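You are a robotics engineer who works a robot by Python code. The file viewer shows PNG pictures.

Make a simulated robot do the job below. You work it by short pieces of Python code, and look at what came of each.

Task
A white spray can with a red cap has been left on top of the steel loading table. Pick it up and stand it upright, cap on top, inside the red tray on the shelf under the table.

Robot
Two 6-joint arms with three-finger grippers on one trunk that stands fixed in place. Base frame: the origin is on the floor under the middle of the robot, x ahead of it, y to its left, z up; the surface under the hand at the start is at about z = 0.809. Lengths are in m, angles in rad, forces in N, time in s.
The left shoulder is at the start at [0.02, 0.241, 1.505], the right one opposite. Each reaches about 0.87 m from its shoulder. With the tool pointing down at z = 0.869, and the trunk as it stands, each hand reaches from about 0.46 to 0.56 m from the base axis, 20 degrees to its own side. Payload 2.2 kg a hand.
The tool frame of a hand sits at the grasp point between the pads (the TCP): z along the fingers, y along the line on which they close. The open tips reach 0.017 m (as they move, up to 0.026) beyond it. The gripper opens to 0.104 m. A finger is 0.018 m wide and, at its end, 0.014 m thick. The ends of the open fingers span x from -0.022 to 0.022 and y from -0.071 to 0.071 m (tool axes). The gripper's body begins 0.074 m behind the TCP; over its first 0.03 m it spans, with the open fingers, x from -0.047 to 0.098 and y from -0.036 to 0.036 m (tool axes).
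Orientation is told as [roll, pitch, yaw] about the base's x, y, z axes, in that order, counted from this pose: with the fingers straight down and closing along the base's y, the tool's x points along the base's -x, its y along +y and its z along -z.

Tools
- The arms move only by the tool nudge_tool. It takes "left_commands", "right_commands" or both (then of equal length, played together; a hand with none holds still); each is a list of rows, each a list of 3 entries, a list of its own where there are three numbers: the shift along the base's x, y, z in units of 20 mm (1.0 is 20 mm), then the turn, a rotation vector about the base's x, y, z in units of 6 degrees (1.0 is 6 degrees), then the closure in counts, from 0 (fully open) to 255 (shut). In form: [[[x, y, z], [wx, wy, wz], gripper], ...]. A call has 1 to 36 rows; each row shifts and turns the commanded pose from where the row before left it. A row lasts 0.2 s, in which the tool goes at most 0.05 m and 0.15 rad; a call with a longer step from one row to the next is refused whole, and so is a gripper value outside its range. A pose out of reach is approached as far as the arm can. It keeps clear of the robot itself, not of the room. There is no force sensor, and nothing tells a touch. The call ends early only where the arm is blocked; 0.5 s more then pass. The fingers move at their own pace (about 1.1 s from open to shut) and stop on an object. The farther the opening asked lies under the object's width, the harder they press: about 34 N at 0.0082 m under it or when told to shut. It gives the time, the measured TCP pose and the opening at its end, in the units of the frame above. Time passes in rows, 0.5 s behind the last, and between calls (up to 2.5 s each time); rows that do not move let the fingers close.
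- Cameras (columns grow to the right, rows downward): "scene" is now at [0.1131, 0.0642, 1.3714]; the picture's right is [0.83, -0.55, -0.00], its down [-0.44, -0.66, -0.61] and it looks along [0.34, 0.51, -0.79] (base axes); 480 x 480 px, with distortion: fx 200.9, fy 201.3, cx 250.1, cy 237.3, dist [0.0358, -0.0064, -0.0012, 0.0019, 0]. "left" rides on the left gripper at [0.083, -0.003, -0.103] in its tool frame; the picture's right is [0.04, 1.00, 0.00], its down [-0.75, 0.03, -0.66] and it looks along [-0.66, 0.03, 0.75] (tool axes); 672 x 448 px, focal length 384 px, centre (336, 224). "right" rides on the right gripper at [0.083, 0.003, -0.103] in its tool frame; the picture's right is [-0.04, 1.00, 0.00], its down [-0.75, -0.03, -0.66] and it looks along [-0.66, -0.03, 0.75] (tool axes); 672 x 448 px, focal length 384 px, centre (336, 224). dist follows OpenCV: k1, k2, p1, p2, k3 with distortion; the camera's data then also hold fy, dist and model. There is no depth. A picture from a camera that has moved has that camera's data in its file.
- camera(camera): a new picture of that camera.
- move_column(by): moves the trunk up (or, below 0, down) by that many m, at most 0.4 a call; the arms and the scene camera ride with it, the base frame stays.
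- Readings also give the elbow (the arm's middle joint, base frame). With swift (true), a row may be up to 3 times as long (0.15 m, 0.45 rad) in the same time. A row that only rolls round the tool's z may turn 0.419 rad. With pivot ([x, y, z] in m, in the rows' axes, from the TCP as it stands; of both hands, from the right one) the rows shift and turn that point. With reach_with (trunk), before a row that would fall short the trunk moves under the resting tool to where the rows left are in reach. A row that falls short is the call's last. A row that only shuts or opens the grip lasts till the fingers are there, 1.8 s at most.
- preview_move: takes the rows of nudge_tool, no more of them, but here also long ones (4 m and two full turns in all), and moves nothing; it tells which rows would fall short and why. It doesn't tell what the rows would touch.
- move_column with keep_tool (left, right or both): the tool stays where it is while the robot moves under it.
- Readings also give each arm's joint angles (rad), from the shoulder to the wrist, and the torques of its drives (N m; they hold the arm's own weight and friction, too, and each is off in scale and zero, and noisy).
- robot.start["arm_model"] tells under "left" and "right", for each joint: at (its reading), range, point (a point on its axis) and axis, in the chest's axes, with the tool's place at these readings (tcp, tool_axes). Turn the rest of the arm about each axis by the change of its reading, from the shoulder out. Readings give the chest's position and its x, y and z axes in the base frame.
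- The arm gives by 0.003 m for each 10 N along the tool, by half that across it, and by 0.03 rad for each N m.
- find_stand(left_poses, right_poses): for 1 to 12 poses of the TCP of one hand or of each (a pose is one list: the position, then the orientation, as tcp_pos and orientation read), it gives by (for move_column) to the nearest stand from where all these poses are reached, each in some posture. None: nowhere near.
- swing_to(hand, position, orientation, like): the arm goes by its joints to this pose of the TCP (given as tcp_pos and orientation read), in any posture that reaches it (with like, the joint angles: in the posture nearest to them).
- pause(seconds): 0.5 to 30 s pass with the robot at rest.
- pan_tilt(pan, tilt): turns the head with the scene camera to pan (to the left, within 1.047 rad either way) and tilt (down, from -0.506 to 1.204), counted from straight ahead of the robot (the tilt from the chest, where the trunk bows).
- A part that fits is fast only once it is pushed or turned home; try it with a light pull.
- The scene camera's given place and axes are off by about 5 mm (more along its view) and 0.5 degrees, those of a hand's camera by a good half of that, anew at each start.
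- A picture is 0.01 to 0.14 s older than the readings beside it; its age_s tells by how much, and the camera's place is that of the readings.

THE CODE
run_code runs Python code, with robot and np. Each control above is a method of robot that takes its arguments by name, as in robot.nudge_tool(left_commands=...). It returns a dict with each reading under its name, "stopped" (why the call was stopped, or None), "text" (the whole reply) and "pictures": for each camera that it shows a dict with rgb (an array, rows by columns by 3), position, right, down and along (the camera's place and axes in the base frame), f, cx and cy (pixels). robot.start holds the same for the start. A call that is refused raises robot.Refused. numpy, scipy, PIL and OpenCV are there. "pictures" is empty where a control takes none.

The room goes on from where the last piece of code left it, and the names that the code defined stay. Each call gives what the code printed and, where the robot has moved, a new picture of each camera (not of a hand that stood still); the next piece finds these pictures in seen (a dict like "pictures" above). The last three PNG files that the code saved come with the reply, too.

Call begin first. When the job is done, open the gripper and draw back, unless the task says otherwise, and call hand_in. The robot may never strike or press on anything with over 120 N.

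Request:
begin()

```text
The code runs in /workdir/runs/start0.
time: 0.0
left_tcp_pos: [0.4027, 0.4167, 1.1108]
left_orientation: [-0.001, -0.001, 0.0]
left_finger_gap: 0.1038
left_joint angles: [0.171, 0.625, 0.0, 1.799, 0.663, -1.925, 0.141]
left_joint torques: [12.46, 9.54, -0.33, 6.37, -0.01, -0.12, -0.04]
left_elbow: [0.0986, 0.4409, 1.2363]
right_tcp_pos: [0.5144, -0.2419, 1.1169]
right_orientation: [0.001, 0.0, -0.001]
right_finger_gap: 0.1043
right_joint angles: [0.515, 0.0, 0.0, 1.497, 0.0, -2.011, 0.0]
right_joint torques: [14.9, -0.62, 0.48, 6.09, 0.2, -0.05, 0.09]
right_elbow: [0.2151, -0.2397, 1.2212]
trunk travel left (down, up): [-0.697, 0.044]
chest position: [0.0, -0.0007, 1.5049]
chest axes: [[1.0, 0.0, -0.0008], [0.0, 1.0, -0.0001], [0.0008, 0.0001, 1.0]]
head pan, tilt: [0.984, 0.913]
at 0 s; pictures: scene, right, left
```

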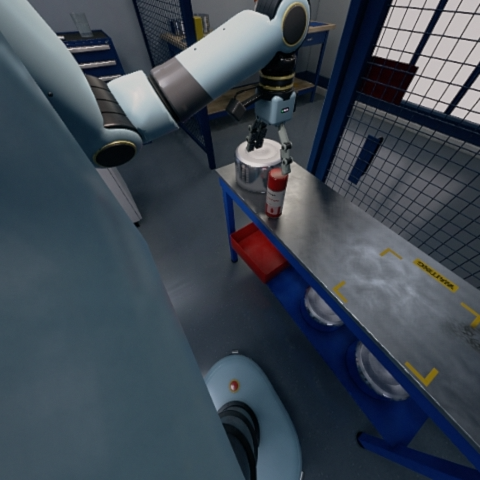

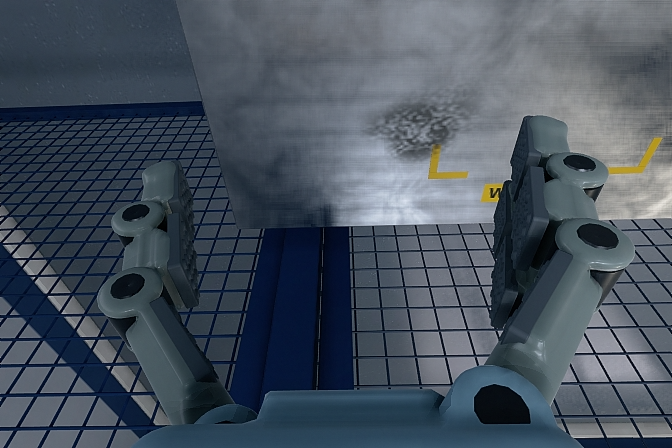

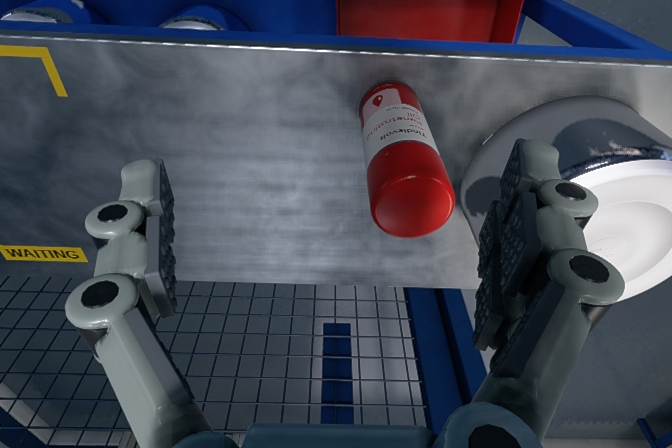

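```python
import json
s=robot.start
for k,v in s.items():
    if k not in('pictures','text'): print(k,v)
for c,p in s['pictures'].items():
    print(c,{k:v for k,v in p.items() if k!='rgb'})
from PIL import Image
im=Image.fromarray(s['pictures']['scene']['rgb']).resize((1200,1200),Image.LANCZOS); im.save('a.png')
```

```text
stopped None
time 0.0
left_tcp_pos [0.4027, 0.4167, 1.1108]
left_orientation [-0.001, -0.001, 0.0]
left_finger_gap 0.1038
left_joint angles [0.171, 0.625, 0.0, 1.799, 0.663, -1.925, 0.141]
left_joint torques [12.46, 9.54, -0.33, 6.37, -0.01, -0.12, -0.04]
left_elbow [0.0986, 0.4409, 1.2363]
right_tcp_pos [0.5144, -0.2419, 1.1169]
right_orientation [0.001, 0.0, -0.001]
right_finger_gap 0.1043
right_joint angles [0.515, 0.0, 0.0, 1.497, 0.0, -2.011, 0.0]
right_joint torques [14.9, -0.62, 0.48, 6.09, 0.2, -0.05, 0.09]
right_elbow [0.2151, -0.2397, 1.2212]
trunk travel left (down, up) [-0.697, 0.044]
chest position [0.0, -0.0007, 1.5049]
chest axes [[1.0, 0.0, -0.0008], [0.0, 1.0, -0.0001], [0.0008, 0.0001, 1.0]]
head pan, tilt [0.984, 0.913]
arm_model {'left': {'at': [0.17139, 0.62553, 0.0, 1.79943, 0.66253, -1.92492, 0.14207], 'range': [[-1.15192, 2.96706], [-0.40143, 2.56563], [0.0, 0.0], [0.03491, 2.51327], [-2.86234, 2.86234], [-2.00713, 2.00713], [-3.00197, 3.00197]], 'point': [[0.0195, 0.17, 0.0003], [0.0195, 0.241, 0.0003], [0.0337, 0.3013, -0.0819], [0.097, 0.442, -0.2686], [0.202, 0.4459, -0.2559], [0.402, 0.4173, -0.181], [0.402, 0.4173, -0.236]], 'axis': [[0.0, -1.0, -0.0001], [0.9853, 0.0, 0.1709], [0.0, 0.0, 0.0], [0.1001, -0.8106, -0.577], [-0.9282, 0.1328, -0.3475], [-0.1415, -0.9899, -0.0003], [-0.0009, -0.0002, 1.0]], 'slides': [False, False, False, False, False, False, False], 'tcp': [0.4021, 0.4173, -0.3932], 'tool_axes': [[-1.0, -0.0001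, -0.0009], [-0.0001, 1.0, 0.0002], [0.0009, 0.0002, -1.0]]}, 'right': {'at': [0.51435, 0.0, 0.0, 1.49697, 0.0, -2.0101, 0.0], 'range': [[-1.15192, 2.96706], [-0.40143, 2.56563], [0.0, 0.0], [0.03491, 2.51327], [-2.86234, 2.86234], [-2.00713, 2.00713], [-3.00197, 3.00197]], 'point': [[0.0195, -0.1704, 0.0002], [0.0195, -0.2414, 0.0002], [0.0702, -0.2414, -0.0894], [0.2149, -0.2413, -0.2835], [0.3196, -0.2413, -0.2678], [0.5144, -0.2414, -0.1759], [0.5145, -0.2413, -0.2309]], 'axis': [[0.0, -1.0, -0.0001], [-0.8704, 0.0001, -0.4923], [0.0, 0.0, 0.0], [0.0, -1.0, -0.0001], [0.9044, -0.0001, 0.4267], [0.0, -1.0, -0.0001], [0.0016, 0.0001, -1.0]], 'slides': [False, False, False, False, False, False, False], 'tcp': [0.5147, -0.2413, -0.388], 'tool_axes': [[-1.0, 0.0001, -0.0016], [0.0001, 1.0, 0.0001], [0.0016, 0.0001, -1.0]]}}
scene {'position': array([0.1131, 0.0642, 1.3714]), 'right': array([ 8.326e-01, -5.539e-01, -2.000e-04]), 'down': array([-0.4387, -0.6593, -0.6107]), 'along': array([ 0.3381,  0.5085, -0.7919]), 'f': 200.9, 'cx': 250.1, 'cy': 237.3, 'fy': 201.3, 'dist': array([ 0.0358, -0.0064, -0.0012,  0.0019,  0.    ]), 'model': 'radial', 'age_s': 0.032}
right {'position': array([ 0.4333, -0.2384,  1.2204]), 'right': array([ 4.130e-02,  9.992e-01, -5.000e-04]), 'down': array([ 0.7532, -0.0307,  0.657 ]), 'along': array([ 0.6564, -0.0276, -0.7539]), 'f': 383.6, 'cx': 336.0, 'cy': 224.0, 'age_s': 0.042}
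left {'position': array([0.3206, 0.4141, 1.2134]), 'right': array([-0.0413,  0.9992,  0.0015]), 'down': array([0.7538, 0.0302, 0.6563]), 'along': array([ 0.6557,  0.0283, -0.7544]), 'f': 383.6, 'cx': 336.0, 'cy': 224.0, 'age_s': 0.016}
at 0 s; pictures: a.png
```

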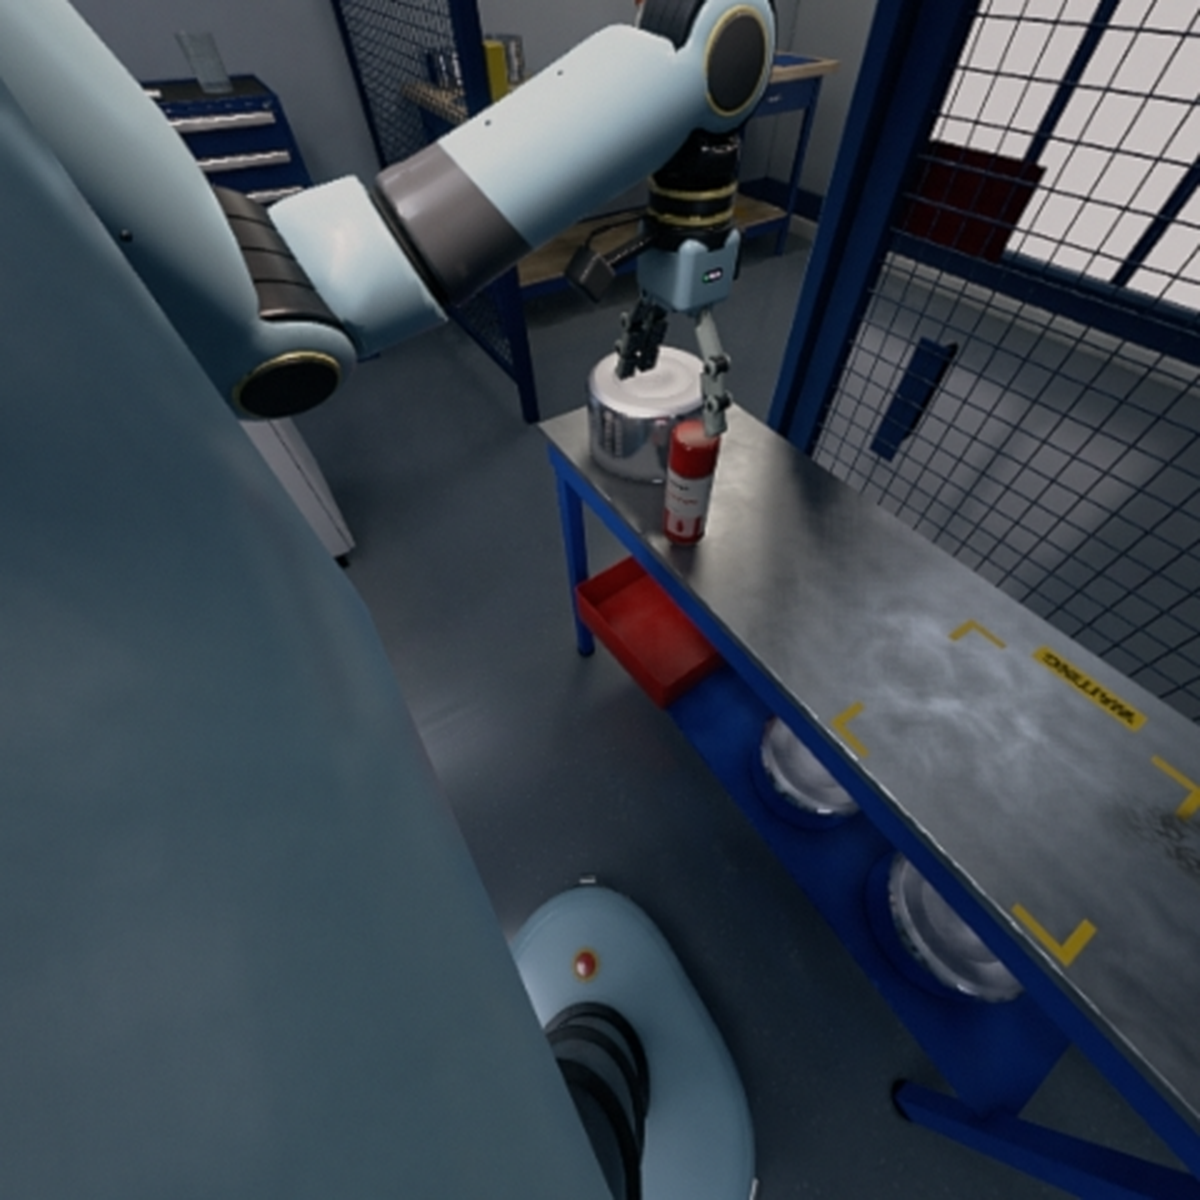

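```python
import cv2
from scipy.spatial.transform import Rotation as Rot
np.set_printoptions(precision=4,suppress=True)
def ray(p,u,v):
    if 'dist' in p and p['dist'] is not None:
        K=np.array([[p['f'],0,p['cx']],[0,p.get('fy',p['f']),p['cy']],[0,0,1]])
        x,y=cv2.undistortPoints(np.array([[[u,v]]],float),K,np.array(p['dist'],float))[0,0]
    else:
        x=(u-p['cx'])/p['f'];y=(v-p['cy'])/p['f']
    d=np.array(p['along'])+x*np.array(p['right'])+y*np.array(p['down'])
    return np.array(p['position'],float),d/np.linalg.norm(d)
def onz(p,u,v,z):
    o,d=ray(p,u,v); return o+d*(z-o[2])/d[2]
def onax(p,u,v,ax,val):
    o,d=ray(p,u,v); return o+d*(val-o[ax])/d[ax]
def proj(p,X):
    X=np.atleast_2d(X)-np.array(p['position'])
    c=np.stack([X@np.array(p['right']),X@np.array(p['down']),X@np.array(p['along'])],1)
    if 'dist' in p and p['dist'] is not None:
        K=np.array([[p['f'],0,p['cx']],[0,p.get('fy',p['f']),p['cy']],[0,0,1]])
        return cv2.projectPoints(c,np.zeros(3),np.zeros(3),K,np.array(p['dist'],float))[0][:,0]
    return np.stack([p['cx']+p['f']*c[:,0]/c[:,2],p['cy']+p['f']*c[:,1]/c[:,2]],1)
def tri(obs):
    A=np.zeros((3,3));b=np.zeros(3)
    rs=[ray(*o) for o in obs]
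    for o,d in rs:
        M=np.eye(3)-np.outer(d,d);A+=M;b+=M@o
    X=np.linalg.solve(A,b)
    return X,[np.linalg.norm(np.cross(X-o,d)) for o,d in rs]
def crop(p,box,scale,name,grid=True,gain=1.0):
    from PIL import ImageDraw
    a=np.clip(255*(p['rgb']/255.)**(1/gain),0,255).astype(np.uint8)
    im=Image.fromarray(a).crop(box).resize((int((box[2]-box[0])*scale),int((box[3]-box[1])*scale)),Image.BICUBIC)
    if grid:
        d=ImageDraw.Draw(im)
        st=10 if scale>=5 else 20 if scale>=2.5 else 50
        for x in range((box[0]//st+1)*st,box[2],st):
            X=(x+.5-box[0])*scale; d.line([(X,0),(X,8)],fill='yellow'); d.text((X+2,8),str(x),fill='yellow')
            for y in range((box[1]//st+1)*st,box[3],st):
                Y=(y+.5-box[1])*scale; d.ellipse([X-1,Y-1,X+1,Y+1],fill='lime')
        for y in range((box[1]//st+1)*st,box[3],st):
            Y=(y+.5-box[1])*scale; d.line([(0,Y),(8,Y)],fill='yellow'); d.text((10,Y-5),str(y),fill='yellow')
    im.save(name)
S0=s['pictures']['scene'];L0=s['pictures']['left'];R0=s['pictures']['right']
print('can top',tri([(S0,278,174),(L0,413,203)]))
print('can base scene',onz(S0,273.5,214,0.809), 'left',onz(L0,388,100,0.809))
for uv in [(216,170),(300,292),(400,395),(479,470)]: print('edge',onz(S0,*uv,0.809))
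for uv in [(0,33),(336,47),(670,66),(0,274),(450,288)]: print('edgeL',onz(L0,*uv,0.809))
crop(S0,(200,120,340,310),6,'a.png',gain=1.4)
crop(L0,(300,0,672,300),3,'b.png')
```

```text
can top (array([0.4999, 0.4817, 0.9785]), [np.float64(0.0007644958337392101), np.float64(0.0007644958337391958)])
can base scene [0.4916 0.4698 0.809 ] left [0.4907 0.4785 0.809 ]
edge [0.4408 0.8488 0.809 ]
edge [0.3628 0.1778 0.809 ]
edge [ 0.3838 -0.1112  0.809 ]
edge [ 0.4022 -0.2494  0.809 ]
edgeL [0.4389 0.0921 0.809 ]
edgeL [0.4384 0.4196 0.809 ]
edgeL [0.4428 0.7641 0.809 ]
edgeL [ 0.7974 -0.0946  0.809 ]
edgeL [0.8033 0.6214 0.809 ]
at 0 s; pictures: a.png, b.png
```

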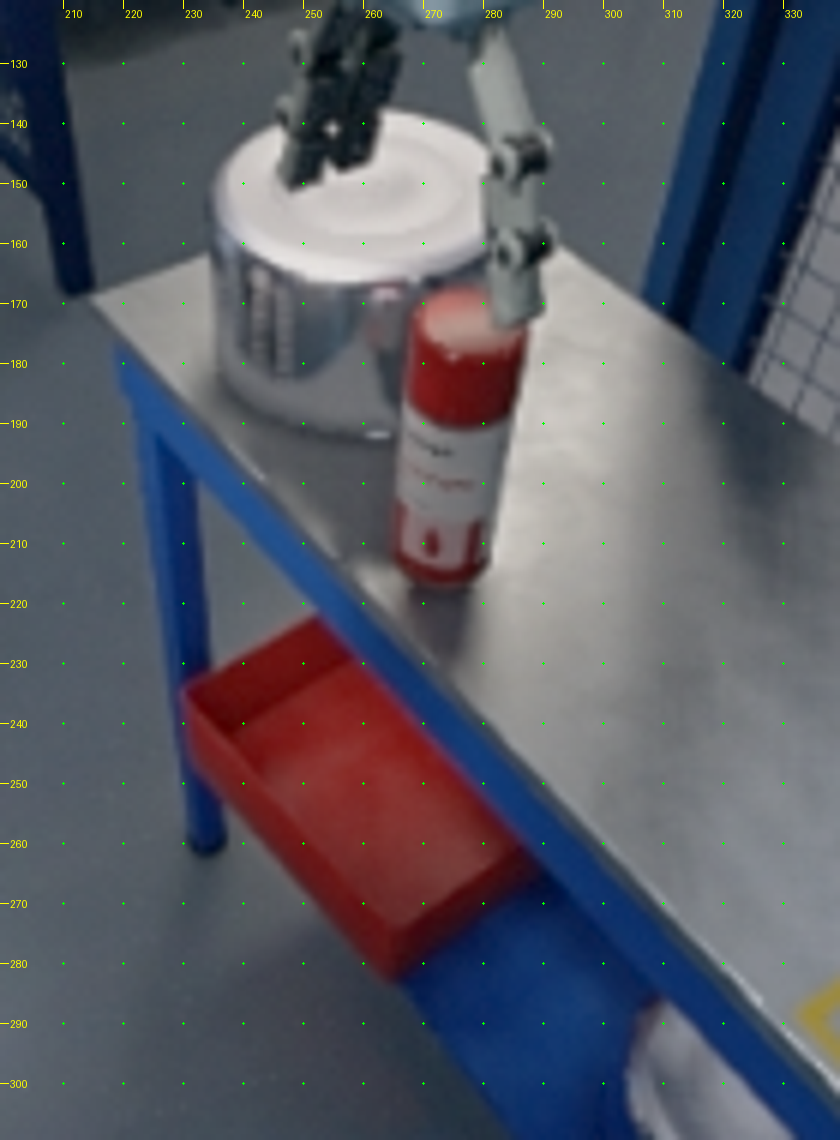

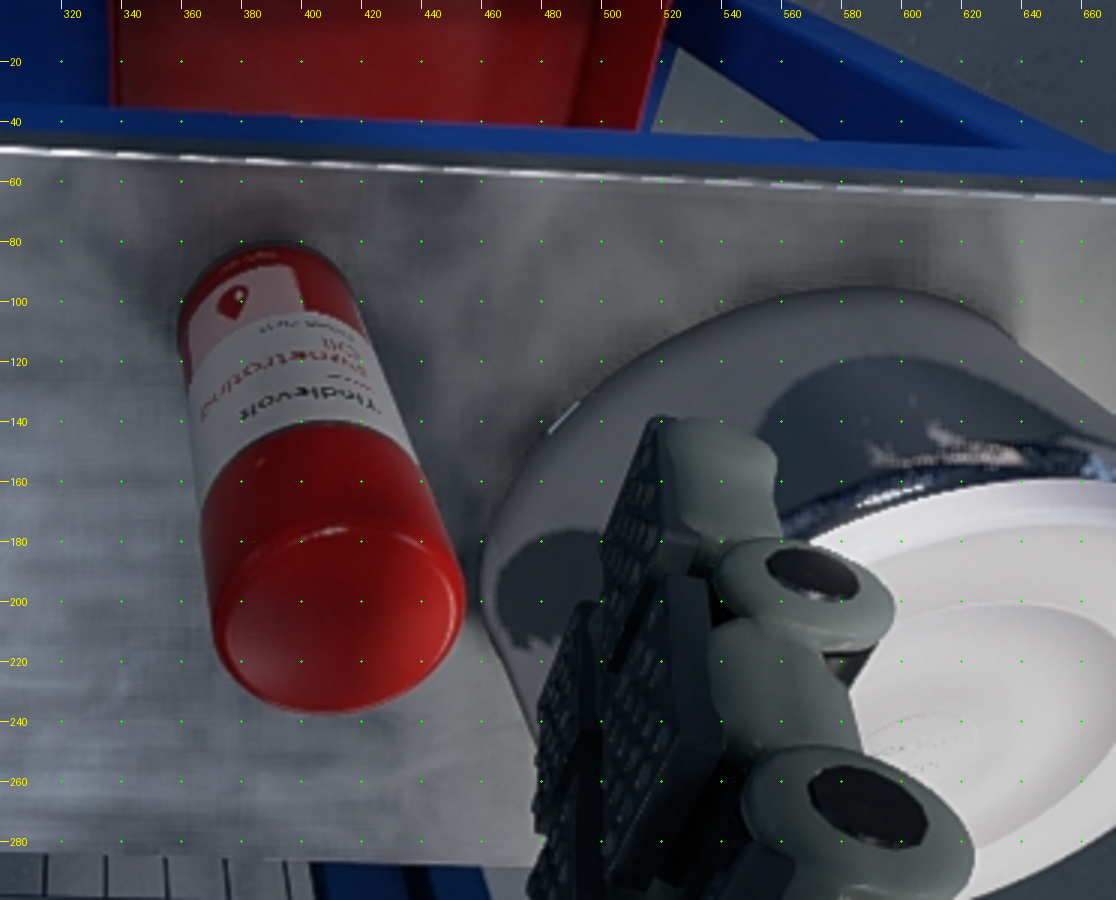

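```python
def show(r):
    print(r['text'])
views=[]
for i,(pan,tilt) in enumerate([(0.0,0.9),(-0.9,0.8),(0.7,0.9)]):
    r=robot.pan_tilt(pan=pan,tilt=tilt)
    p=robot.camera(camera='scene')['pictures']['scene']
    views.append(p)
    crop(p,(0,0,480,480),2,'v%d.png'%i,gain=1.3)
show(r)
# tray rim corners on the planes from left cam
for z in (0.25,0.3,0.35,0.4,0.45,0.5):
    print(z,onz(S0,230.5,234.5,z),onz(S0,265,275,z),onz(S0,252,222,z),onz(L0,337,20,z),onz(L0,517,20,z))
```

```text
time: 5.3
left_tcp_pos: [0.4027, 0.4167, 1.1107]
left_orientation: [-0.001, -0.001, 0.0]
left_finger_gap: 0.1038
left_joint angles: [0.171, 0.625, 0.0, 1.799, 0.663, -1.925, 0.141]
left_joint torques: [12.37, 9.72, -0.18, 6.31, -0.03, -0.13, -0.02]
left_elbow: [0.0986, 0.4409, 1.2363]
right_tcp_pos: [0.5144, -0.2419, 1.1169]
right_orientation: [0.001, 0.0, -0.001]
right_finger_gap: 0.1043
right_joint angles: [0.515, 0.0, 0.0, 1.497, 0.0, -2.011, 0.0]
right_joint torques: [14.39, -0.47, -0.01, 5.97, 0.23, -0.05, 0.11]
right_elbow: [0.2151, -0.2397, 1.2212]
trunk travel left (down, up): [-0.697, 0.044]
chest position: [0.0, -0.0007, 1.5049]
chest axes: [[1.0, 0.0, -0.0009], [0.0, 1.0, -0.0001], [0.0009, 0.0001, 1.0]]
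head pan, tilt: [0.698, 0.902]
0.25 [0.4895 0.8826 0.25  ] [0.5062 0.4901 0.25  ] [0.6836 0.8966 0.25  ] [0.543  0.4271 0.25  ] [0.5262 0.8367 0.25  ]
0.3 [0.4727 0.8461 0.3   ] [0.4886 0.4711 0.3   ] [0.6582 0.8594 0.3   ] [0.5315 0.4264 0.3   ] [0.5155 0.8148 0.3   ]
0.35 [0.4559 0.8096 0.35  ] [0.4711 0.4521 0.35  ] [0.6328 0.8223 0.35  ] [0.5199 0.4257 0.35  ] [0.5049 0.7928 0.35  ]
0.4 [0.4392 0.7731 0.4   ] [0.4536 0.4331 0.4   ] [0.6073 0.7852 0.4   ] [0.5084 0.425  0.4   ] [0.4942 0.7709 0.4   ]
0.45 [0.4224 0.7366 0.45  ] [0.4361 0.4141 0.45  ] [0.5819 0.7481 0.45  ] [0.4968 0.4244 0.45  ] [0.4835 0.749  0.45  ]
0.5 [0.4056 0.7001 0.5   ] [0.4185 0.3952 0.5   ] [0.5564 0.711  0.5   ] [0.4853 0.4237 0.5   ] [0.4729 0.727  0.5   ]
at 5 s; pictures: scene, v0.png, v1.png, v2.png
```

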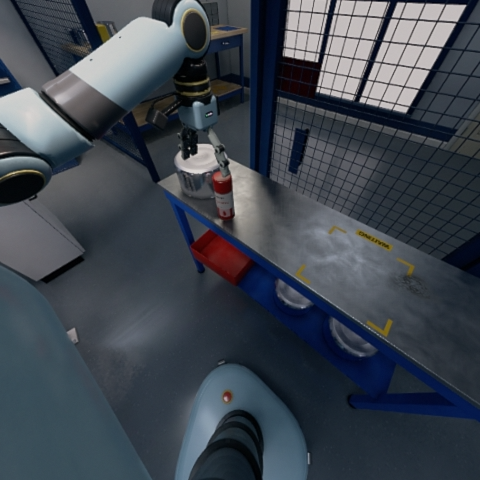

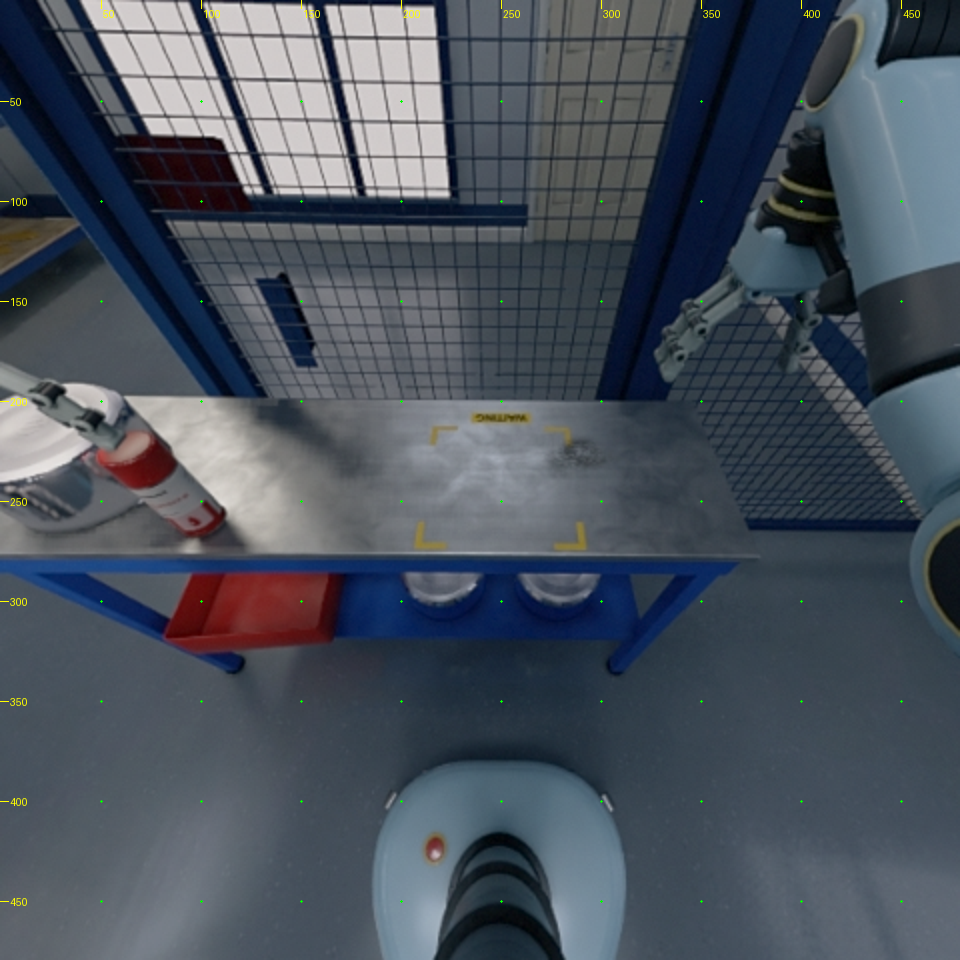

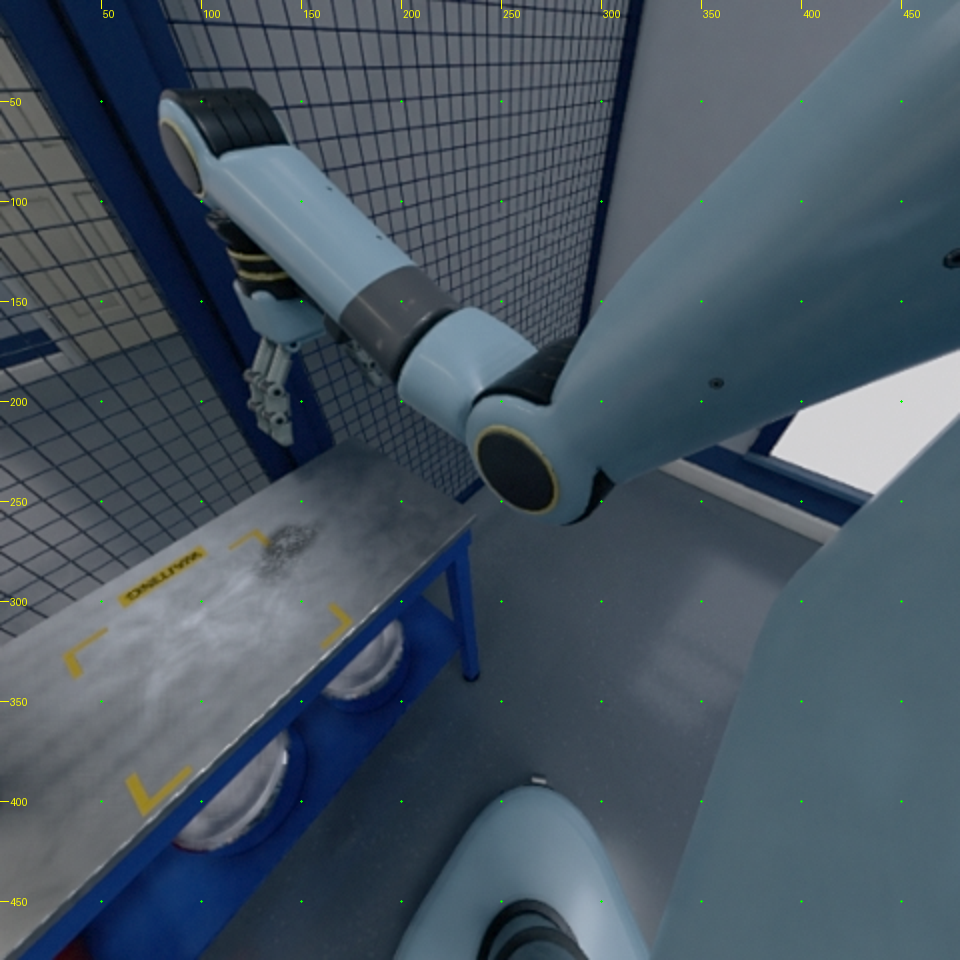

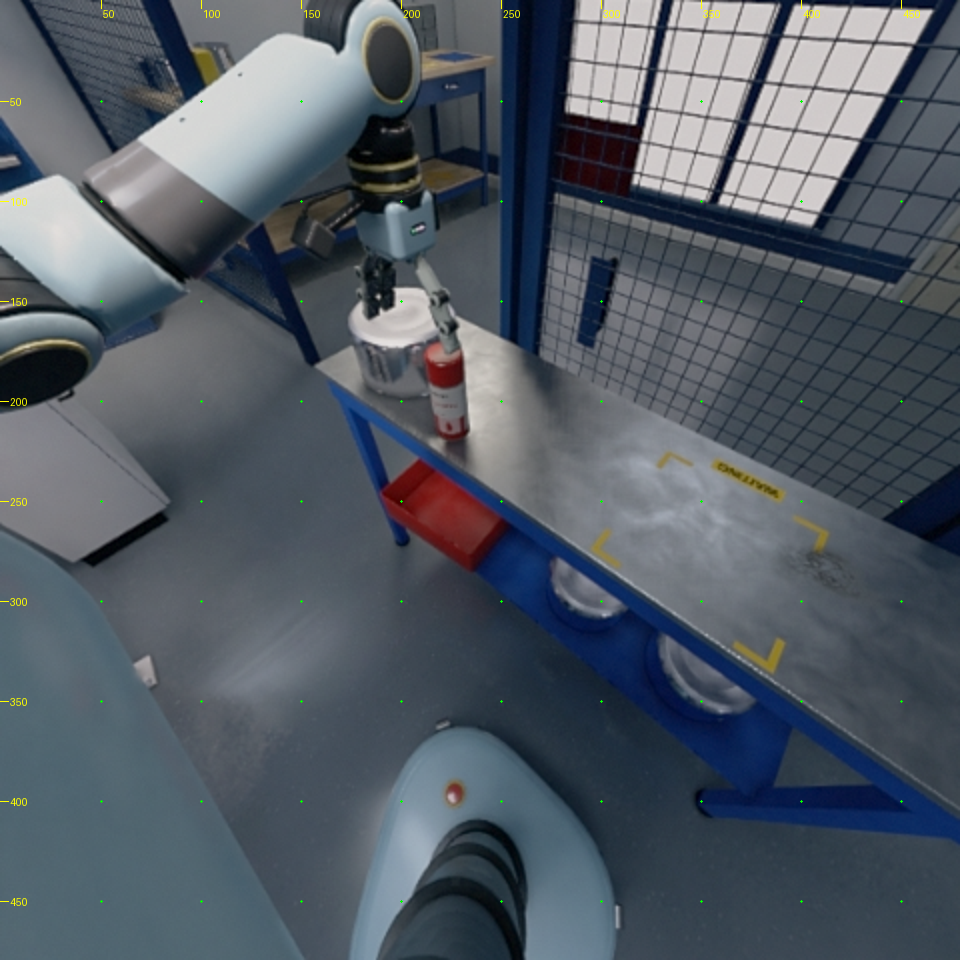

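```python
AM=s['arm_model']
R0m=np.diag([-1.,1,-1])
def ori2R(o): return Rot.from_euler('xyz',o).as_matrix()@R0m
def R2ori(R): return Rot.from_matrix(R@R0m.T).as_euler('xyz')
def fk(side,q,chest=None,pts=False):
    m=AM[side];R=np.eye(3);t=np.zeros(3);P=[]
    for i in range(7):
        a=np.array(m['axis'][i]);p=np.array(m['point'][i])
        P.append(R@p+t)
        if np.linalg.norm(a)<.5: continue
        Ri=Rot.from_rotvec(a/np.linalg.norm(a)*(q[i]-m['at'][i])).as_matrix()
        t=t+R@(p-Ri@p);R=R@Ri
    pos=R@np.array(m['tcp'])+t;Rt=R@np.array(m['tool_axes']).T
    if chest is not None:
        cp,cR=chest;pos=cR@pos+cp;Rt=cR@Rt;P=[cR@p+cp for p in P]
    return (pos,Rt,np.array(P)) if pts else (pos,Rt)
def chest_of(r): return np.array(r['chest position']),np.array(r['chest axes']).T
from scipy.optimize import least_squares
idx=[0,1,3,4,5,6]
def ik(side,pos,R,chest,q0):
    rg=np.array(AM[side]['range'])[idx]
    def f(x):
        q=np.zeros(7);q[idx]=x;p,Rr=fk(side,q,chest)
        return np.r_[p-pos,0.3*Rot.from_matrix(Rr@R.T).as_rotvec()]
    o=least_squares(f,np.clip(np.array(q0)[idx],rg[:,0]+1e-4,rg[:,1]-1e-4),bounds=(rg[:,0],rg[:,1]))
    q=np.zeros(7);q[idx]=o.x
    return q,np.linalg.norm(o.fun)
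def ikall(side,pos,R,chest,n=16):
    rg=np.array(AM[side]['range']);out=[];rng=np.random.default_rng(0)
    for i in range(n):
        q0=rg[:,0]+rng.random(7)*(rg[:,1]-rg[:,0]);q0[:4]=[0.3,0.4,0,1.3]
        q,e=ik(side,pos,R,chest,q0)
        if e<1e-3 and not any(np.abs(q-o).max()<0.02 for o in out): out.append(q)
    return out
def toolR(az,dn,camup=True):
    az=np.radians(az);dn=np.radians(dn)
    z=np.array([np.cos(az)*np.cos(dn),np.sin(az)*np.cos(dn),-np.sin(dn)])
    y=np.array([-np.sin(az),np.cos(az),0.])
    if camup:y=-y
    return np.stack([np.cross(y,z),y,z],1)
ch=chest_of(s)
print(fk('left',s['left_joint angles'],ch,True))
for az in (0,20,35):
  for dn in (0,15,30,45):
    R=toolR(az,dn)
    print(az,dn,[np.round(q,2).tolist() for q in ikall('left',np.array([0.5,0.482,0.92]),R,ch,8)])
    for P in ([0.5,0.482,0.92],[0.52,0.53,0.46]):
        try: print('   ',P,robot.find_stand(left_poses=[list(P)+R2ori(R).tolist()])['text'])
        except Exception as e: print(e)
```

```text
(array([0.4016, 0.4163, 1.111 ]), array([[-1.    ,  0.001 , -0.0008],
       [ 0.001 ,  1.    , -0.0009],
       [ 0.0008, -0.0009, -1.    ]]), array([[0.0195, 0.1693, 1.5052],
       [0.0195, 0.2403, 1.5052],
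       [0.0336, 0.3005, 1.4229],
       [0.0967, 0.4411, 1.236 ],
       [0.2017, 0.4451, 1.2486],
       [0.4018, 0.4165, 1.3232],
       [0.4017, 0.4165, 1.2682]]))
0 0 []
solution.py:74: UserWarning: Gimbal lock detected. Setting third angle to zero since it is not possible to uniquely determine all angles.
    [0.5, 0.482, 0.92] by: -0.2
    [0.52, 0.53, 0.46] by: -0.6
0 15 [[0.14, 0.41, 0.0, 0.65, 2.85, -0.56, 0.62], [0.14, 0.41, 0.0, 0.66, -0.29, 0.56, -2.52]]
    [0.5, 0.482, 0.92] by: -0.2
    [0.52, 0.53, 0.46] by: -0.6
0 30 [[0.05, 0.46, 0.0, 0.96, 1.9, -0.25, 1.63], [0.05, 0.46, 0.0, 0.96, -1.25, 0.25, -1.51]]
    [0.5, 0.482, 0.92] by: -0.2
    [0.52, 0.53, 0.46] by: -0.6
0 45 [[0.08, 0.48, 0.0, 1.08, -2.25, 0.47, -0.5], [0.08, 0.48, 0.0, 1.08, 0.89, -0.47, 2.64]]
    [0.5, 0.482, 0.92] by: -0.1
    [0.52, 0.53, 0.46] by: -0.6
20 0 []
    [0.5, 0.482, 0.92] by: -0.2
    [0.52, 0.53, 0.46] by: -0.6
20 15 [[0.08, 0.3, 0.0, 0.84, 0.66, 0.36, 2.9], [0.08, 0.3, 0.0, 0.84, -2.48, -0.37, -0.24]]
    [0.5, 0.482, 0.92] by: -0.2
    [0.52, 0.53, 0.46] by: -0.6
20 30 [[0.02, 0.35, 0.0, 1.08, 2.55, 0.18, 1.06], [0.02, 0.35, 0.0, 1.08, -0.59, -0.18, -2.08]]
    [0.5, 0.482, 0.92] by: -0.1
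    [0.52, 0.53, 0.46] by: -0.6
20 45 [[0.07, 0.4, 0.0, 1.17, 0.13, -0.51, -2.76]]
    [0.5, 0.482, 0.92] by: -0.1
    [0.52, 0.53, 0.46] by: -0.6
35 0 []
    [0.5, 0.482, 0.92] by: -0.2
    [0.52, 0.53, 0.46] by: -0.6
35 15 [[0.12, 0.22, 0.0, 0.84, 1.24, 0.51, 2.35], [0.12, 0.22, 0.0, 0.84, -1.9, -0.51, -0.79]]
    [0.5, 0.482, 0.92] by: -0.2
    [0.52, 0.53, 0.46] by: -0.6
35 30 [[0.07, 0.27, 0.0, 1.08, 2.24, 0.44, 1.41], [0.07, 0.27, 0.0, 1.08, -0.9, -0.44, -1.74]]
    [0.5, 0.482, 0.92] by: -0.1
    [0.52, 0.53, 0.46] by: -0.6
35 45 [[0.11, 0.32, 0.0, 1.17, -0.24, -0.65, -2.31]]
    [0.5, 0.482, 0.92] by: -0.1
    [0.52, 0.53, 0.46] by: -0.6
at 5 s; pictures: scene
```

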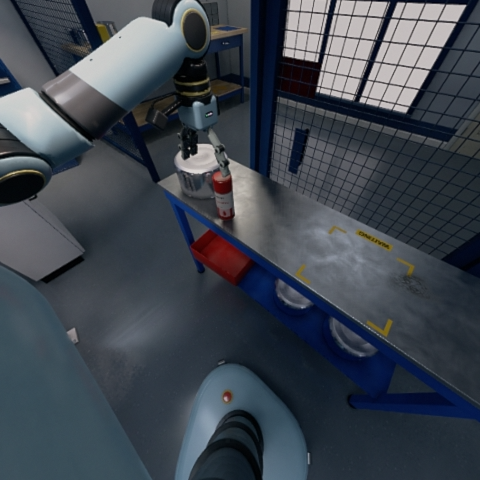

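```python
import warnings; warnings.filterwarnings('ignore')
st=dict(r)
GR={'left':0,'right':0}
def upd(r):
    global st
    st={**st,**{k:v for k,v in r.items() if k!='pictures'}}
    return r
def pose(side): return np.array(st[side+'_tcp_pos']),ori2R(st[side+'_orientation'])
def rows_to(side,wps,grip=None,step=0.025,rstep=0.09,start=None):
    p,R=start if start is not None else pose(side);rows=[]
    g=GR[side] if grip is None else grip
    for P,Rn in wps:
        P=np.array(P,float);Rn=R if Rn is None else Rn
        d=P-p;w=Rot.from_matrix(Rn@R.T).as_rotvec()
        n=max(1,int(np.ceil(max(np.linalg.norm(d)/step,np.linalg.norm(w)/rstep))))
        rows+=[[(d/n/0.02).tolist(),(w/n/np.radians(6)).tolist(),int(g)]]*n
        p,R=P,Rn
    return rows
def brief(sides=('left',)):
    for sd in sides:
        p,R=pose(sd)
        print(sd,'pos',p,'z',R[:,2],'y',R[:,1],'gap',st[sd+'_finger_gap'],'\n   q',st[sd+'_joint angles'],'elbow',st[sd+'_elbow'],'\n   tq',st[sd+'_joint torques'])
    print('t',st['time'],'chest',st['chest position'],st['chest axes'][0],'travel',st['trunk travel left (down, up)'],'stopped',st['stopped'])
def go(side,wps,grip=None,step=0.025,rstep=0.09,**kw):
    rows=rows_to(side,wps,grip,step,rstep)
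    if grip is not None: GR[side]=grip
    for i in range(0,len(rows),36):
        r=upd(robot.nudge_tool(**{side+'_commands':rows[i:i+36]},**kw))
        if r['stopped']: print('STOPPED',r['stopped']);break
    return r
def prev(side,wps,**kw):
    rows=rows_to(side,wps,step=0.04,rstep=0.14)
    print(len(rows),robot.preview_move(**{side+'_commands':rows},**kw)['text'])
for P in ([0.2,-0.5,1.05],[0.2,-0.48,1.0],[0.15,-0.5,1.0]):
    print(ikall('right',np.array(P),R0m,ch,8))
    prev('right',[(P,R0m)])
```

```text
[]
11 right hand would fall short: row 1, 2, 3, 4 (row 1: joint 5 at its end (1 is at the shoulder); short by 0.029 m and 0.0 rad; no clear posture reaches the last pose from here; it does with the tool turned by [-0.192, 0.192, 0.0] rad about the base axes; with reach_with the robot looks for a place from which the rows are in reach)
[array([-0.7858,  1.2495,  0.    ,  1.9615, -2.1879,  0.9649, -2.6868]), array([-0.786 ,  1.2498,  0.    ,  1.9614,  0.9537, -0.9647,  0.455 ])]
11 right hand would fall short: row 1, 2 (row 1: joint 5 at its end (1 is at the shoulder); short by 0.025 m and 0.0 rad; another posture of the arm reaches the last pose; with reach_with the robot looks for a place from which the rows are in reach)
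[]
12 right hand would fall short: row 1, 2 (row 1: joint 5 at its end (1 is at the shoulder); short by 0.029 m and 0.0 rad; no clear posture reaches the last pose from here; it does with the tool turned by [-0.262, 0.0, 0.0] rad about the base axes; with reach_with the robot looks for a place from which the rows are in reach)
at 5 s; pictures: scene
```

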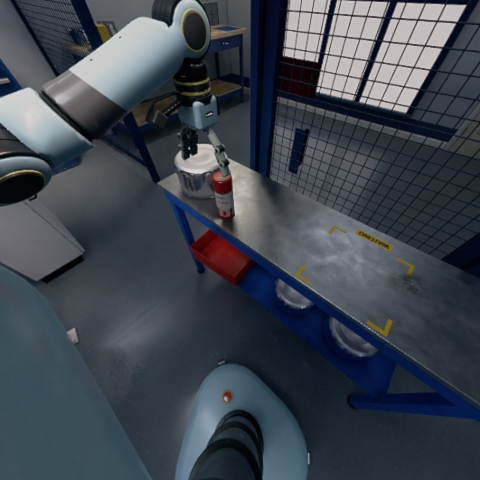

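```python
def jpath(side,qs,n=10,q0=None):
    q=np.array(st[side+'_joint angles']) if q0 is None else np.array(q0);ch=chest_of(st);w=[]
    for qn in qs:
        qn=np.array(qn,float)
        for t in np.linspace(0,1,n+1)[1:]:
            w.append(fk(side,q+(qn-q)*t,ch))
        q=qn
    return w
w=jpath('right',[[-0.15,0.25,0,2.05,0,-1.7,0],[-0.65,0.45,0,2.0,0,-1.35,0]],n=6)
for p,R in w: print(p,R[:,2])
print(fk('right',[-0.65,0.45,0,2.0,0,-1.35,0],ch,True)[2])
prev('right',w)
```

```text
[ 0.4906 -0.2656  1.0919] [ 0.0333 -0.0388 -0.9987]
[ 0.4646 -0.2874  1.0718] [ 0.0658 -0.0811 -0.9945]
[ 0.437  -0.3069  1.0567] [ 0.0984 -0.1243 -0.9874]
[ 0.4086 -0.3237  1.0464] [ 0.1318 -0.1656 -0.9774]
[ 0.38   -0.3371  1.0409] [ 0.1664 -0.2025 -0.9651]
[ 0.3517 -0.3468  1.0398] [ 0.2025 -0.2324 -0.9513]
[ 0.3236 -0.36    1.0162] [ 0.1739 -0.2575 -0.9505]
[ 0.2938 -0.3729  0.9949] [ 0.1464 -0.2804 -0.9487]
[ 0.2626 -0.3853  0.976 ] [ 0.12   -0.3009 -0.9461]
[ 0.2302 -0.3972  0.9597] [ 0.0949 -0.3189 -0.943 ]
[ 0.1968 -0.4086  0.9458] [ 0.0707 -0.334  -0.9399]
[ 0.1627 -0.4195  0.9345] [ 0.0475 -0.3463 -0.9369]
[[ 0.0195 -0.1711  1.5051]
 [ 0.0195 -0.2421  1.5051]
 [-0.0366 -0.2869  1.4313]
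 [-0.1434 -0.3913  1.2408]
 [-0.052  -0.385   1.1876]
 [ 0.1527 -0.3461  1.1333]
 [ 0.1553 -0.3651  1.0817]]
13 every row is in reach
at 5 s; pictures: scene
```

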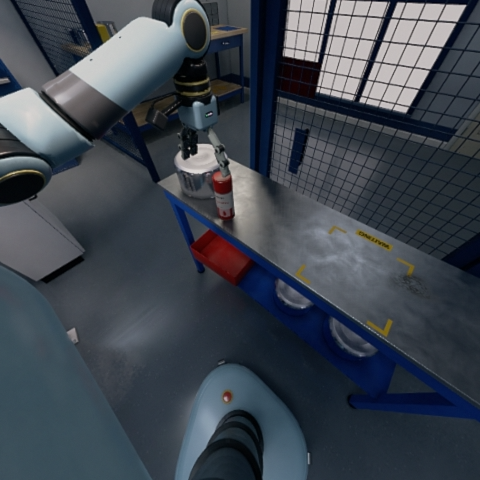

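```python
r=go('right',w)
brief(('right','left'))
```

```text
right pos [ 0.162  -0.4189  0.9348] z [ 0.0507 -0.3434 -0.9378] y [-0.2583  0.9026 -0.3445] gap 0.1043 
   q [-0.654, 0.454, 0.0, 2.002, 0.003, -1.344, 0.007] elbow [-0.1426, -0.3904, 1.2411] 
   tq [0.25, 8.21, 0.35, 5.29, -0.16, -0.05, 0.1]
left pos [0.4022 0.4164 1.1111] z [ 0.001 -0.001 -1.   ] y [ 0.     1.    -0.001] gap 0.1038 
   q [0.171, 0.625, 0.0, 1.799, 0.663, -1.925, 0.141] elbow [0.0972, 0.4428, 1.2386] 
   tq [12.16, 9.14, -0.25, 6.68, -0.07, -0.11, -0.05]
t 10.5 chest [0.0008, -0.0, 1.5046] [1.0, 0.0, -0.0004] travel [-0.697, 0.044] stopped None
at 11 s; pictures: scene, right
```

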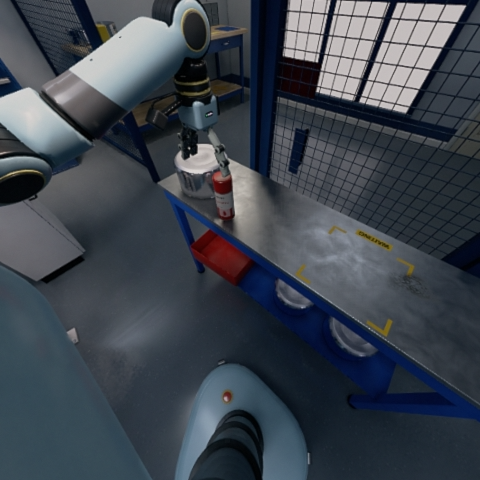

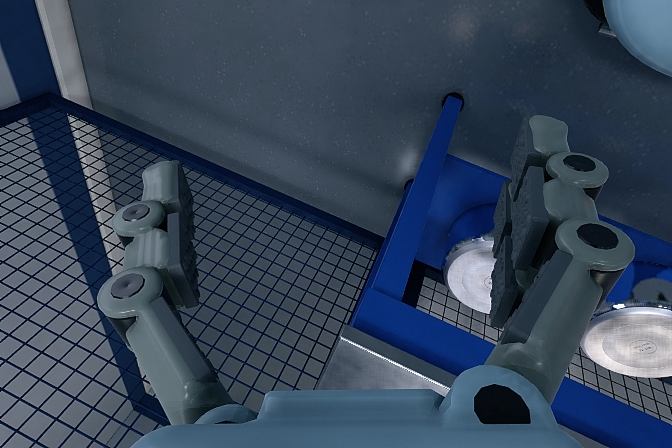

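```python
ch=chest_of(st)
for dz in (0,-0.1,-0.2,-0.3):
  c=(ch[0]+[0,0,dz],ch[1])
  for az,dn in((10,30),(20,30),(35,30)):
    for P in ([0.5,0.482,0.91],[0.33,0.42,0.95],[0.33,0.55,0.95]):
      print(dz,az,dn,P,[np.round(q,2).tolist() for q in ikall('left',np.array(P),toolR(az,dn),c,8)])
```

```text
0 10 30 [0.5, 0.482, 0.91] [[0.04, 0.4, 0.0, 0.99, 1.51, -0.07, 2.05], [0.04, 0.4, 0.0, 0.99, -1.63, 0.07, -1.09]]
0 10 30 [0.33, 0.42, 0.95] [[-0.56, 0.44, 0.0, 1.67, 2.27, 0.2, 1.39], [-0.56, 0.44, 0.0, 1.67, -0.87, -0.2, -1.75]]
0 10 30 [0.33, 0.55, 0.95] [[-0.53, 0.71, 0.0, 1.41, 1.06, 0.13, 2.89], [-0.53, 0.71, 0.0, 1.41, -2.09, -0.13, -0.25]]
0 20 30 [0.5, 0.482, 0.91] [[0.04, 0.34, 0.0, 1.03, 2.4, 0.15, 1.2], [0.04, 0.34, 0.0, 1.03, -0.74, -0.15, -1.94]]
0 20 30 [0.33, 0.42, 0.95] [[-0.54, 0.35, 0.0, 1.69, 2.26, 0.36, 1.4], [-0.54, 0.35, 0.0, 1.69, -0.88, -0.36, -1.75]]
0 20 30 [0.33, 0.55, 0.95] [[-0.52, 0.65, 0.0, 1.47, 2.03, 0.25, 1.95], [-0.52, 0.65, 0.0, 1.47, -1.11, -0.25, -1.19]]
0 35 30 [0.5, 0.482, 0.91] [[0.09, 0.26, 0.0, 1.03, 2.17, 0.42, 1.48], [0.09, 0.26, 0.0, 1.03, -0.98, -0.42, -1.66]]
0 35 30 [0.33, 0.42, 0.95] [[-0.48, 0.22, 0.0, 1.7, 2.2, 0.6, 1.44], [-0.48, 0.22, 0.0, 1.7, -0.95, -0.6, -1.7]]
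0 35 30 [0.33, 0.55, 0.95] [[-0.47, 0.56, 0.0, 1.53, 2.32, 0.51, 1.68], [-0.47, 0.56, 0.0, 1.53, -0.82, -0.51, -1.46]]
-0.1 10 30 [0.5, 0.482, 0.91] [[-0.12, 0.54, 0.0, 1.46, 0.23, -0.33, -2.78]]
-0.1 10 30 [0.33, 0.42, 0.95] [[-0.72, 0.7, 0.0, 2.03, 2.59, 0.47, 1.29], [-0.72, 0.7, 0.0, 2.03, -0.55, -0.47, -1.85]]
-0.1 10 30 [0.33, 0.55, 0.95] [[-0.85, 1.12, 0.0, 1.78, 2.08, 0.4, 2.25], [-0.85, 1.12, 0.0, 1.78, -1.06, -0.4, -0.89]]
-0.1 20 30 [0.5, 0.482, 0.91] [[-0.1, 0.46, 0.0, 1.49, -0.18, -0.46, -2.39]]
-0.1 20 30 [0.33, 0.42, 0.95] [[-0.67, 0.55, 0.0, 2.06, 2.58, 0.63, 1.23], [-0.67, 0.55, 0.0, 2.06, -0.56, -0.63, -1.91]]
-0.1 20 30 [0.33, 0.55, 0.95] [[-0.79, 1.03, 0.0, 1.84, 2.41, 0.54, 1.93], [-0.79, 1.02, 0.0, 1.84, -0.74, -0.54, -1.21]]
-0.1 35 30 [0.5, 0.482, 0.91] [[-0.04, 0.35, 0.0, 1.49, 2.63, 0.68, 1.05], [-0.04, 0.35, 0.0, 1.49, -0.51, -0.68, -2.09]]
-0.1 35 30 [0.33, 0.42, 0.95] [[-0.58, 0.34, 0.0, 2.07, 2.48, 0.84, 1.2], [-0.58, 0.34, 0.0, 2.07, -0.66, -0.84, -1.94]]
-0.1 35 30 [0.33, 0.55, 0.95] [[-0.66, 0.85, 0.0, 1.9, 2.61, 0.78, 1.67], [-0.66, 0.85, 0.0, 1.9, -0.53, -0.78, -1.47]]
-0.2 10 30 [0.5, 0.482, 0.91] [[-0.19, 0.74, 0.0, 1.77, 0.21, -0.57, -2.54]]
-0.2 10 30 [0.33, 0.42, 0.95] [[-1.09, 1.57, 0.0, 2.33, 2.49, 1.05, 2.12], [-1.09, 1.57, 0.0, 2.33, -0.66, -1.05, -1.02]]
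-0.2 10 30 [0.33, 0.55, 0.95] []
-0.2 20 30 [0.5, 0.482, 0.91] [[-0.15, 0.64, 0.0, 1.8, -0.02, -0.73, -2.37]]
-0.2 20 30 [0.33, 0.42, 0.95] [[-0.8, 1.0, 0.0, 2.37, 2.69, 0.97, 1.5], [-0.8, 0.99, 0.0, 2.37, -0.45, -0.97, -1.64]]
-0.2 20 30 [0.33, 0.55, 0.95] []
-0.2 35 30 [0.5, 0.482, 0.91] [[-0.06, 0.47, 0.0, 1.8, 2.85, 0.96, 0.92], [-0.06, 0.47, 0.0, 1.8, -0.29, -0.96, -2.23]]
-0.2 35 30 [0.33, 0.42, 0.95] [[-0.6, 0.57, 0.0, 2.37, 2.67, 1.16, 1.17], [-0.6, 0.57, 0.0, 2.37, -0.47, -1.16, -1.97]]
-0.2 35 30 [0.33, 0.55, 0.95] []
-0.3 10 30 [0.5, 0.482, 0.91] [[-0.91, 2.1, 0.0, 1.99, 2.79, 0.78, 2.51], [-0.21, 1.05, 0.0, 1.99, -2.85, 0.74, 0.87], [-0.21, 1.05, 0.0, 1.99, 0.29, -0.74, -2.28]]
-0.3 10 30 [0.33, 0.42, 0.95] []
-0.3 10 30 [0.33, 0.55, 0.95] []
-0.3 20 30 [0.5, 0.482, 0.91] [[-0.13, 0.88, 0.0, 2.02, 0.14, -0.96, -2.26]]
-0.3 20 30 [0.33, 0.42, 0.95] []
-0.3 20 30 [0.33, 0.55, 0.95] []
-0.3 35 30 [0.5, 0.482, 0.91] [[0.0, 0.62, 0.0, 2.02, -0.12, -1.23, -2.27]]
-0.3 35 30 [0.33, 0.42, 0.95] []
-0.3 35 30 [0.33, 0.55, 0.95] []
at 11 s; pictures: none, as the robot has not moved
```

```python
pp=np.array([onz(L0,u,v,0.809) for u,v in [(585,95),(540,104),(500,128),(470,160),(460,190),(630,108)]]);print(pp)
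def circ(P):
    A=np.c_[2*P[:,0],2*P[:,1],np.ones(len(P))];x=np.linalg.lstsq(A,(P[:,:2]**2).sum(1),rcond=None)[0]
    return x[:2],np.sqrt(x[2]+x[0]**2+x[1]**2)
print(circ(pp))
qT,e=ik('left',np.array([0.33,0.42,1.05]),toolR(30,30),ch,[-0.55,0.4,0,2.05,-0.6,-0.8,-1.95]);print(qT,e)
w=jpath('left',[[-0.25,0.55,0,2.1,0.3,-1.6,-0.2],qT],n=8)
for p,R in w: print(p,R[:,2])
prev('left',w)
```

```text
[[0.4764 0.6909 0.809 ]
 [0.4884 0.6461 0.809 ]
 [0.5186 0.6114 0.809 ]
 [0.5621 0.5885 0.809 ]
 [0.6072 0.5877 0.809 ]
 [0.4889 0.7477 0.809 ]]
(array([0.5877, 0.6972]), np.float64(0.11118494739173779))
[-0.6089  0.4101  0.      2.0704 -0.6186 -0.7719 -1.9377] 2.552069180293761e-14
[0.395  0.4144 1.099 ] [ 0.0244  0.0295 -0.9993]
[0.387  0.4115 1.0883] [ 0.0504  0.0579 -0.9971]
[0.3787 0.4084 1.0787] [ 0.0775  0.0845 -0.9934]
[0.3701 0.4052 1.0704] [ 0.1058  0.1091 -0.9884]
[0.3612 0.4017 1.0634] [ 0.135   0.1317 -0.9821]
[0.3521 0.3981 1.0577] [ 0.1652  0.1522 -0.9744]
[0.3429 0.3943 1.0533] [ 0.1961  0.1707 -0.9656]
[0.3336 0.3903 1.0501] [ 0.2276  0.187  -0.9556]
[0.3375 0.4018 1.0434] [ 0.302   0.2537 -0.9189]
[0.34   0.4124 1.0395] [ 0.3735  0.3158 -0.8722]
[0.3412 0.4212 1.038 ] [ 0.4423  0.3701 -0.8169]
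[0.3413 0.4276 1.0385] [ 0.5089  0.4132 -0.7552]
[0.3402 0.431  1.0406] [ 0.5732  0.4427 -0.6895]
[0.338  0.431  1.0437] [ 0.6352  0.4566 -0.623 ]
[0.3346 0.4274 1.047 ] [ 0.6944  0.4535 -0.5587]
[0.33 0.42 1.05] [ 0.75   0.433 -0.5  ]
28 every row is in reach
at 11 s; pictures: scene
```

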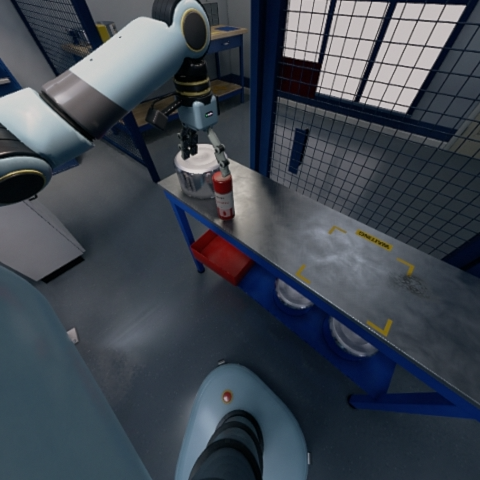

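```python
r=go('left',w)
brief()
V1=r['pictures']
print(V1.keys())
```

```text
left pos [0.3303 0.4222 1.0507] z [ 0.7521  0.4311 -0.4984] y [ 0.4975 -0.8675  0.0005] gap 0.1038 
   q [-0.609, 0.417, 0.0, 2.066, -0.623, -0.768, -1.927] elbow [-0.1343, 0.3788, 1.2308] 
   tq [0.76, 4.43, -0.01, 8.62, -0.91, 0.41, -0.01]
t 18.9 chest [0.0009, 0.0001, 1.5046] [1.0, 0.0, -0.0005] travel [-0.697, 0.044] stopped None
dict_keys([])
at 19 s; pictures: scene, left
```

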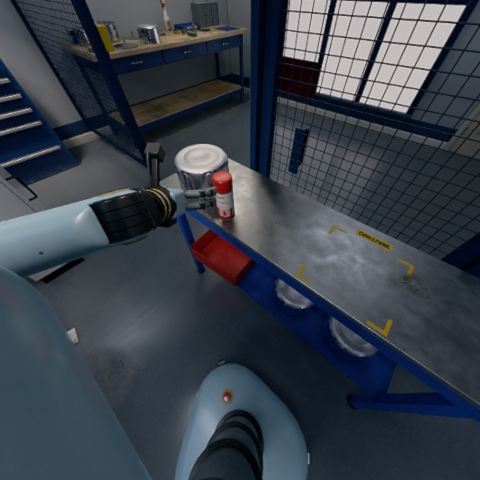

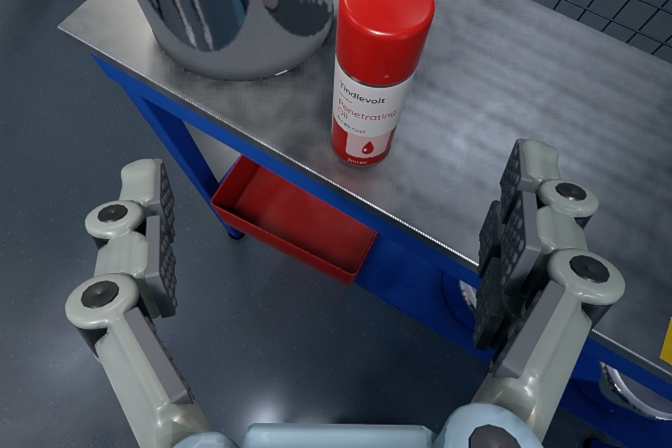

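```python
L1=seen['left'];S1=seen['scene']
crop(L1,(300,0,460,190),6,'a.png')
crop(L1,(190,130,400,300),5,'b.png',gain=1.5)
print(tri([(L1,211,203),(S0,230.5,234.5)]),tri([(L1,353,279),(S0,265,275)]))
r=upd(robot.move_column(by=-0.15));brief(('left','right'))
```

```text
(array([0.4261, 0.7525, 0.4308]), [np.float64(0.003289299080066976), np.float64(0.0032892990800667977)]) (array([0.4434, 0.4242, 0.4249]), [np.float64(0.001564470675381902), np.float64(0.0015644706753820219)])
left pos [0.33   0.4224 0.9015] z [ 0.7513  0.4325 -0.4984] y [ 0.4994 -0.8664  0.001 ] gap 0.1038 
   q [-0.607, 0.419, 0.0, 2.072, -0.625, -0.77, -1.922] elbow [-0.1361, 0.3801, 1.0838] 
   tq [1.58, 4.43, -0.24, 8.54, -0.96, 0.56, 0.05]
right pos [ 0.1635 -0.4187  0.785 ] z [ 0.0496 -0.3468 -0.9366] y [-0.264   0.8999 -0.3472] gap 0.1043 
   q [-0.649, 0.454, 0.0, 2.004, 0.0, -1.344, 0.005] elbow [-0.1398, -0.3893, 1.0936] 
   tq [0.66, 7.37, 0.3, 5.27, -0.24, 0.02, 0.01]
t 21.2 chest [0.0035, -0.0004, 1.3563] [0.9999, 0.0, -0.0104] travel [-0.547, 0.194] stopped None
at 21 s; pictures: scene, right, left, a.png, b.png
```

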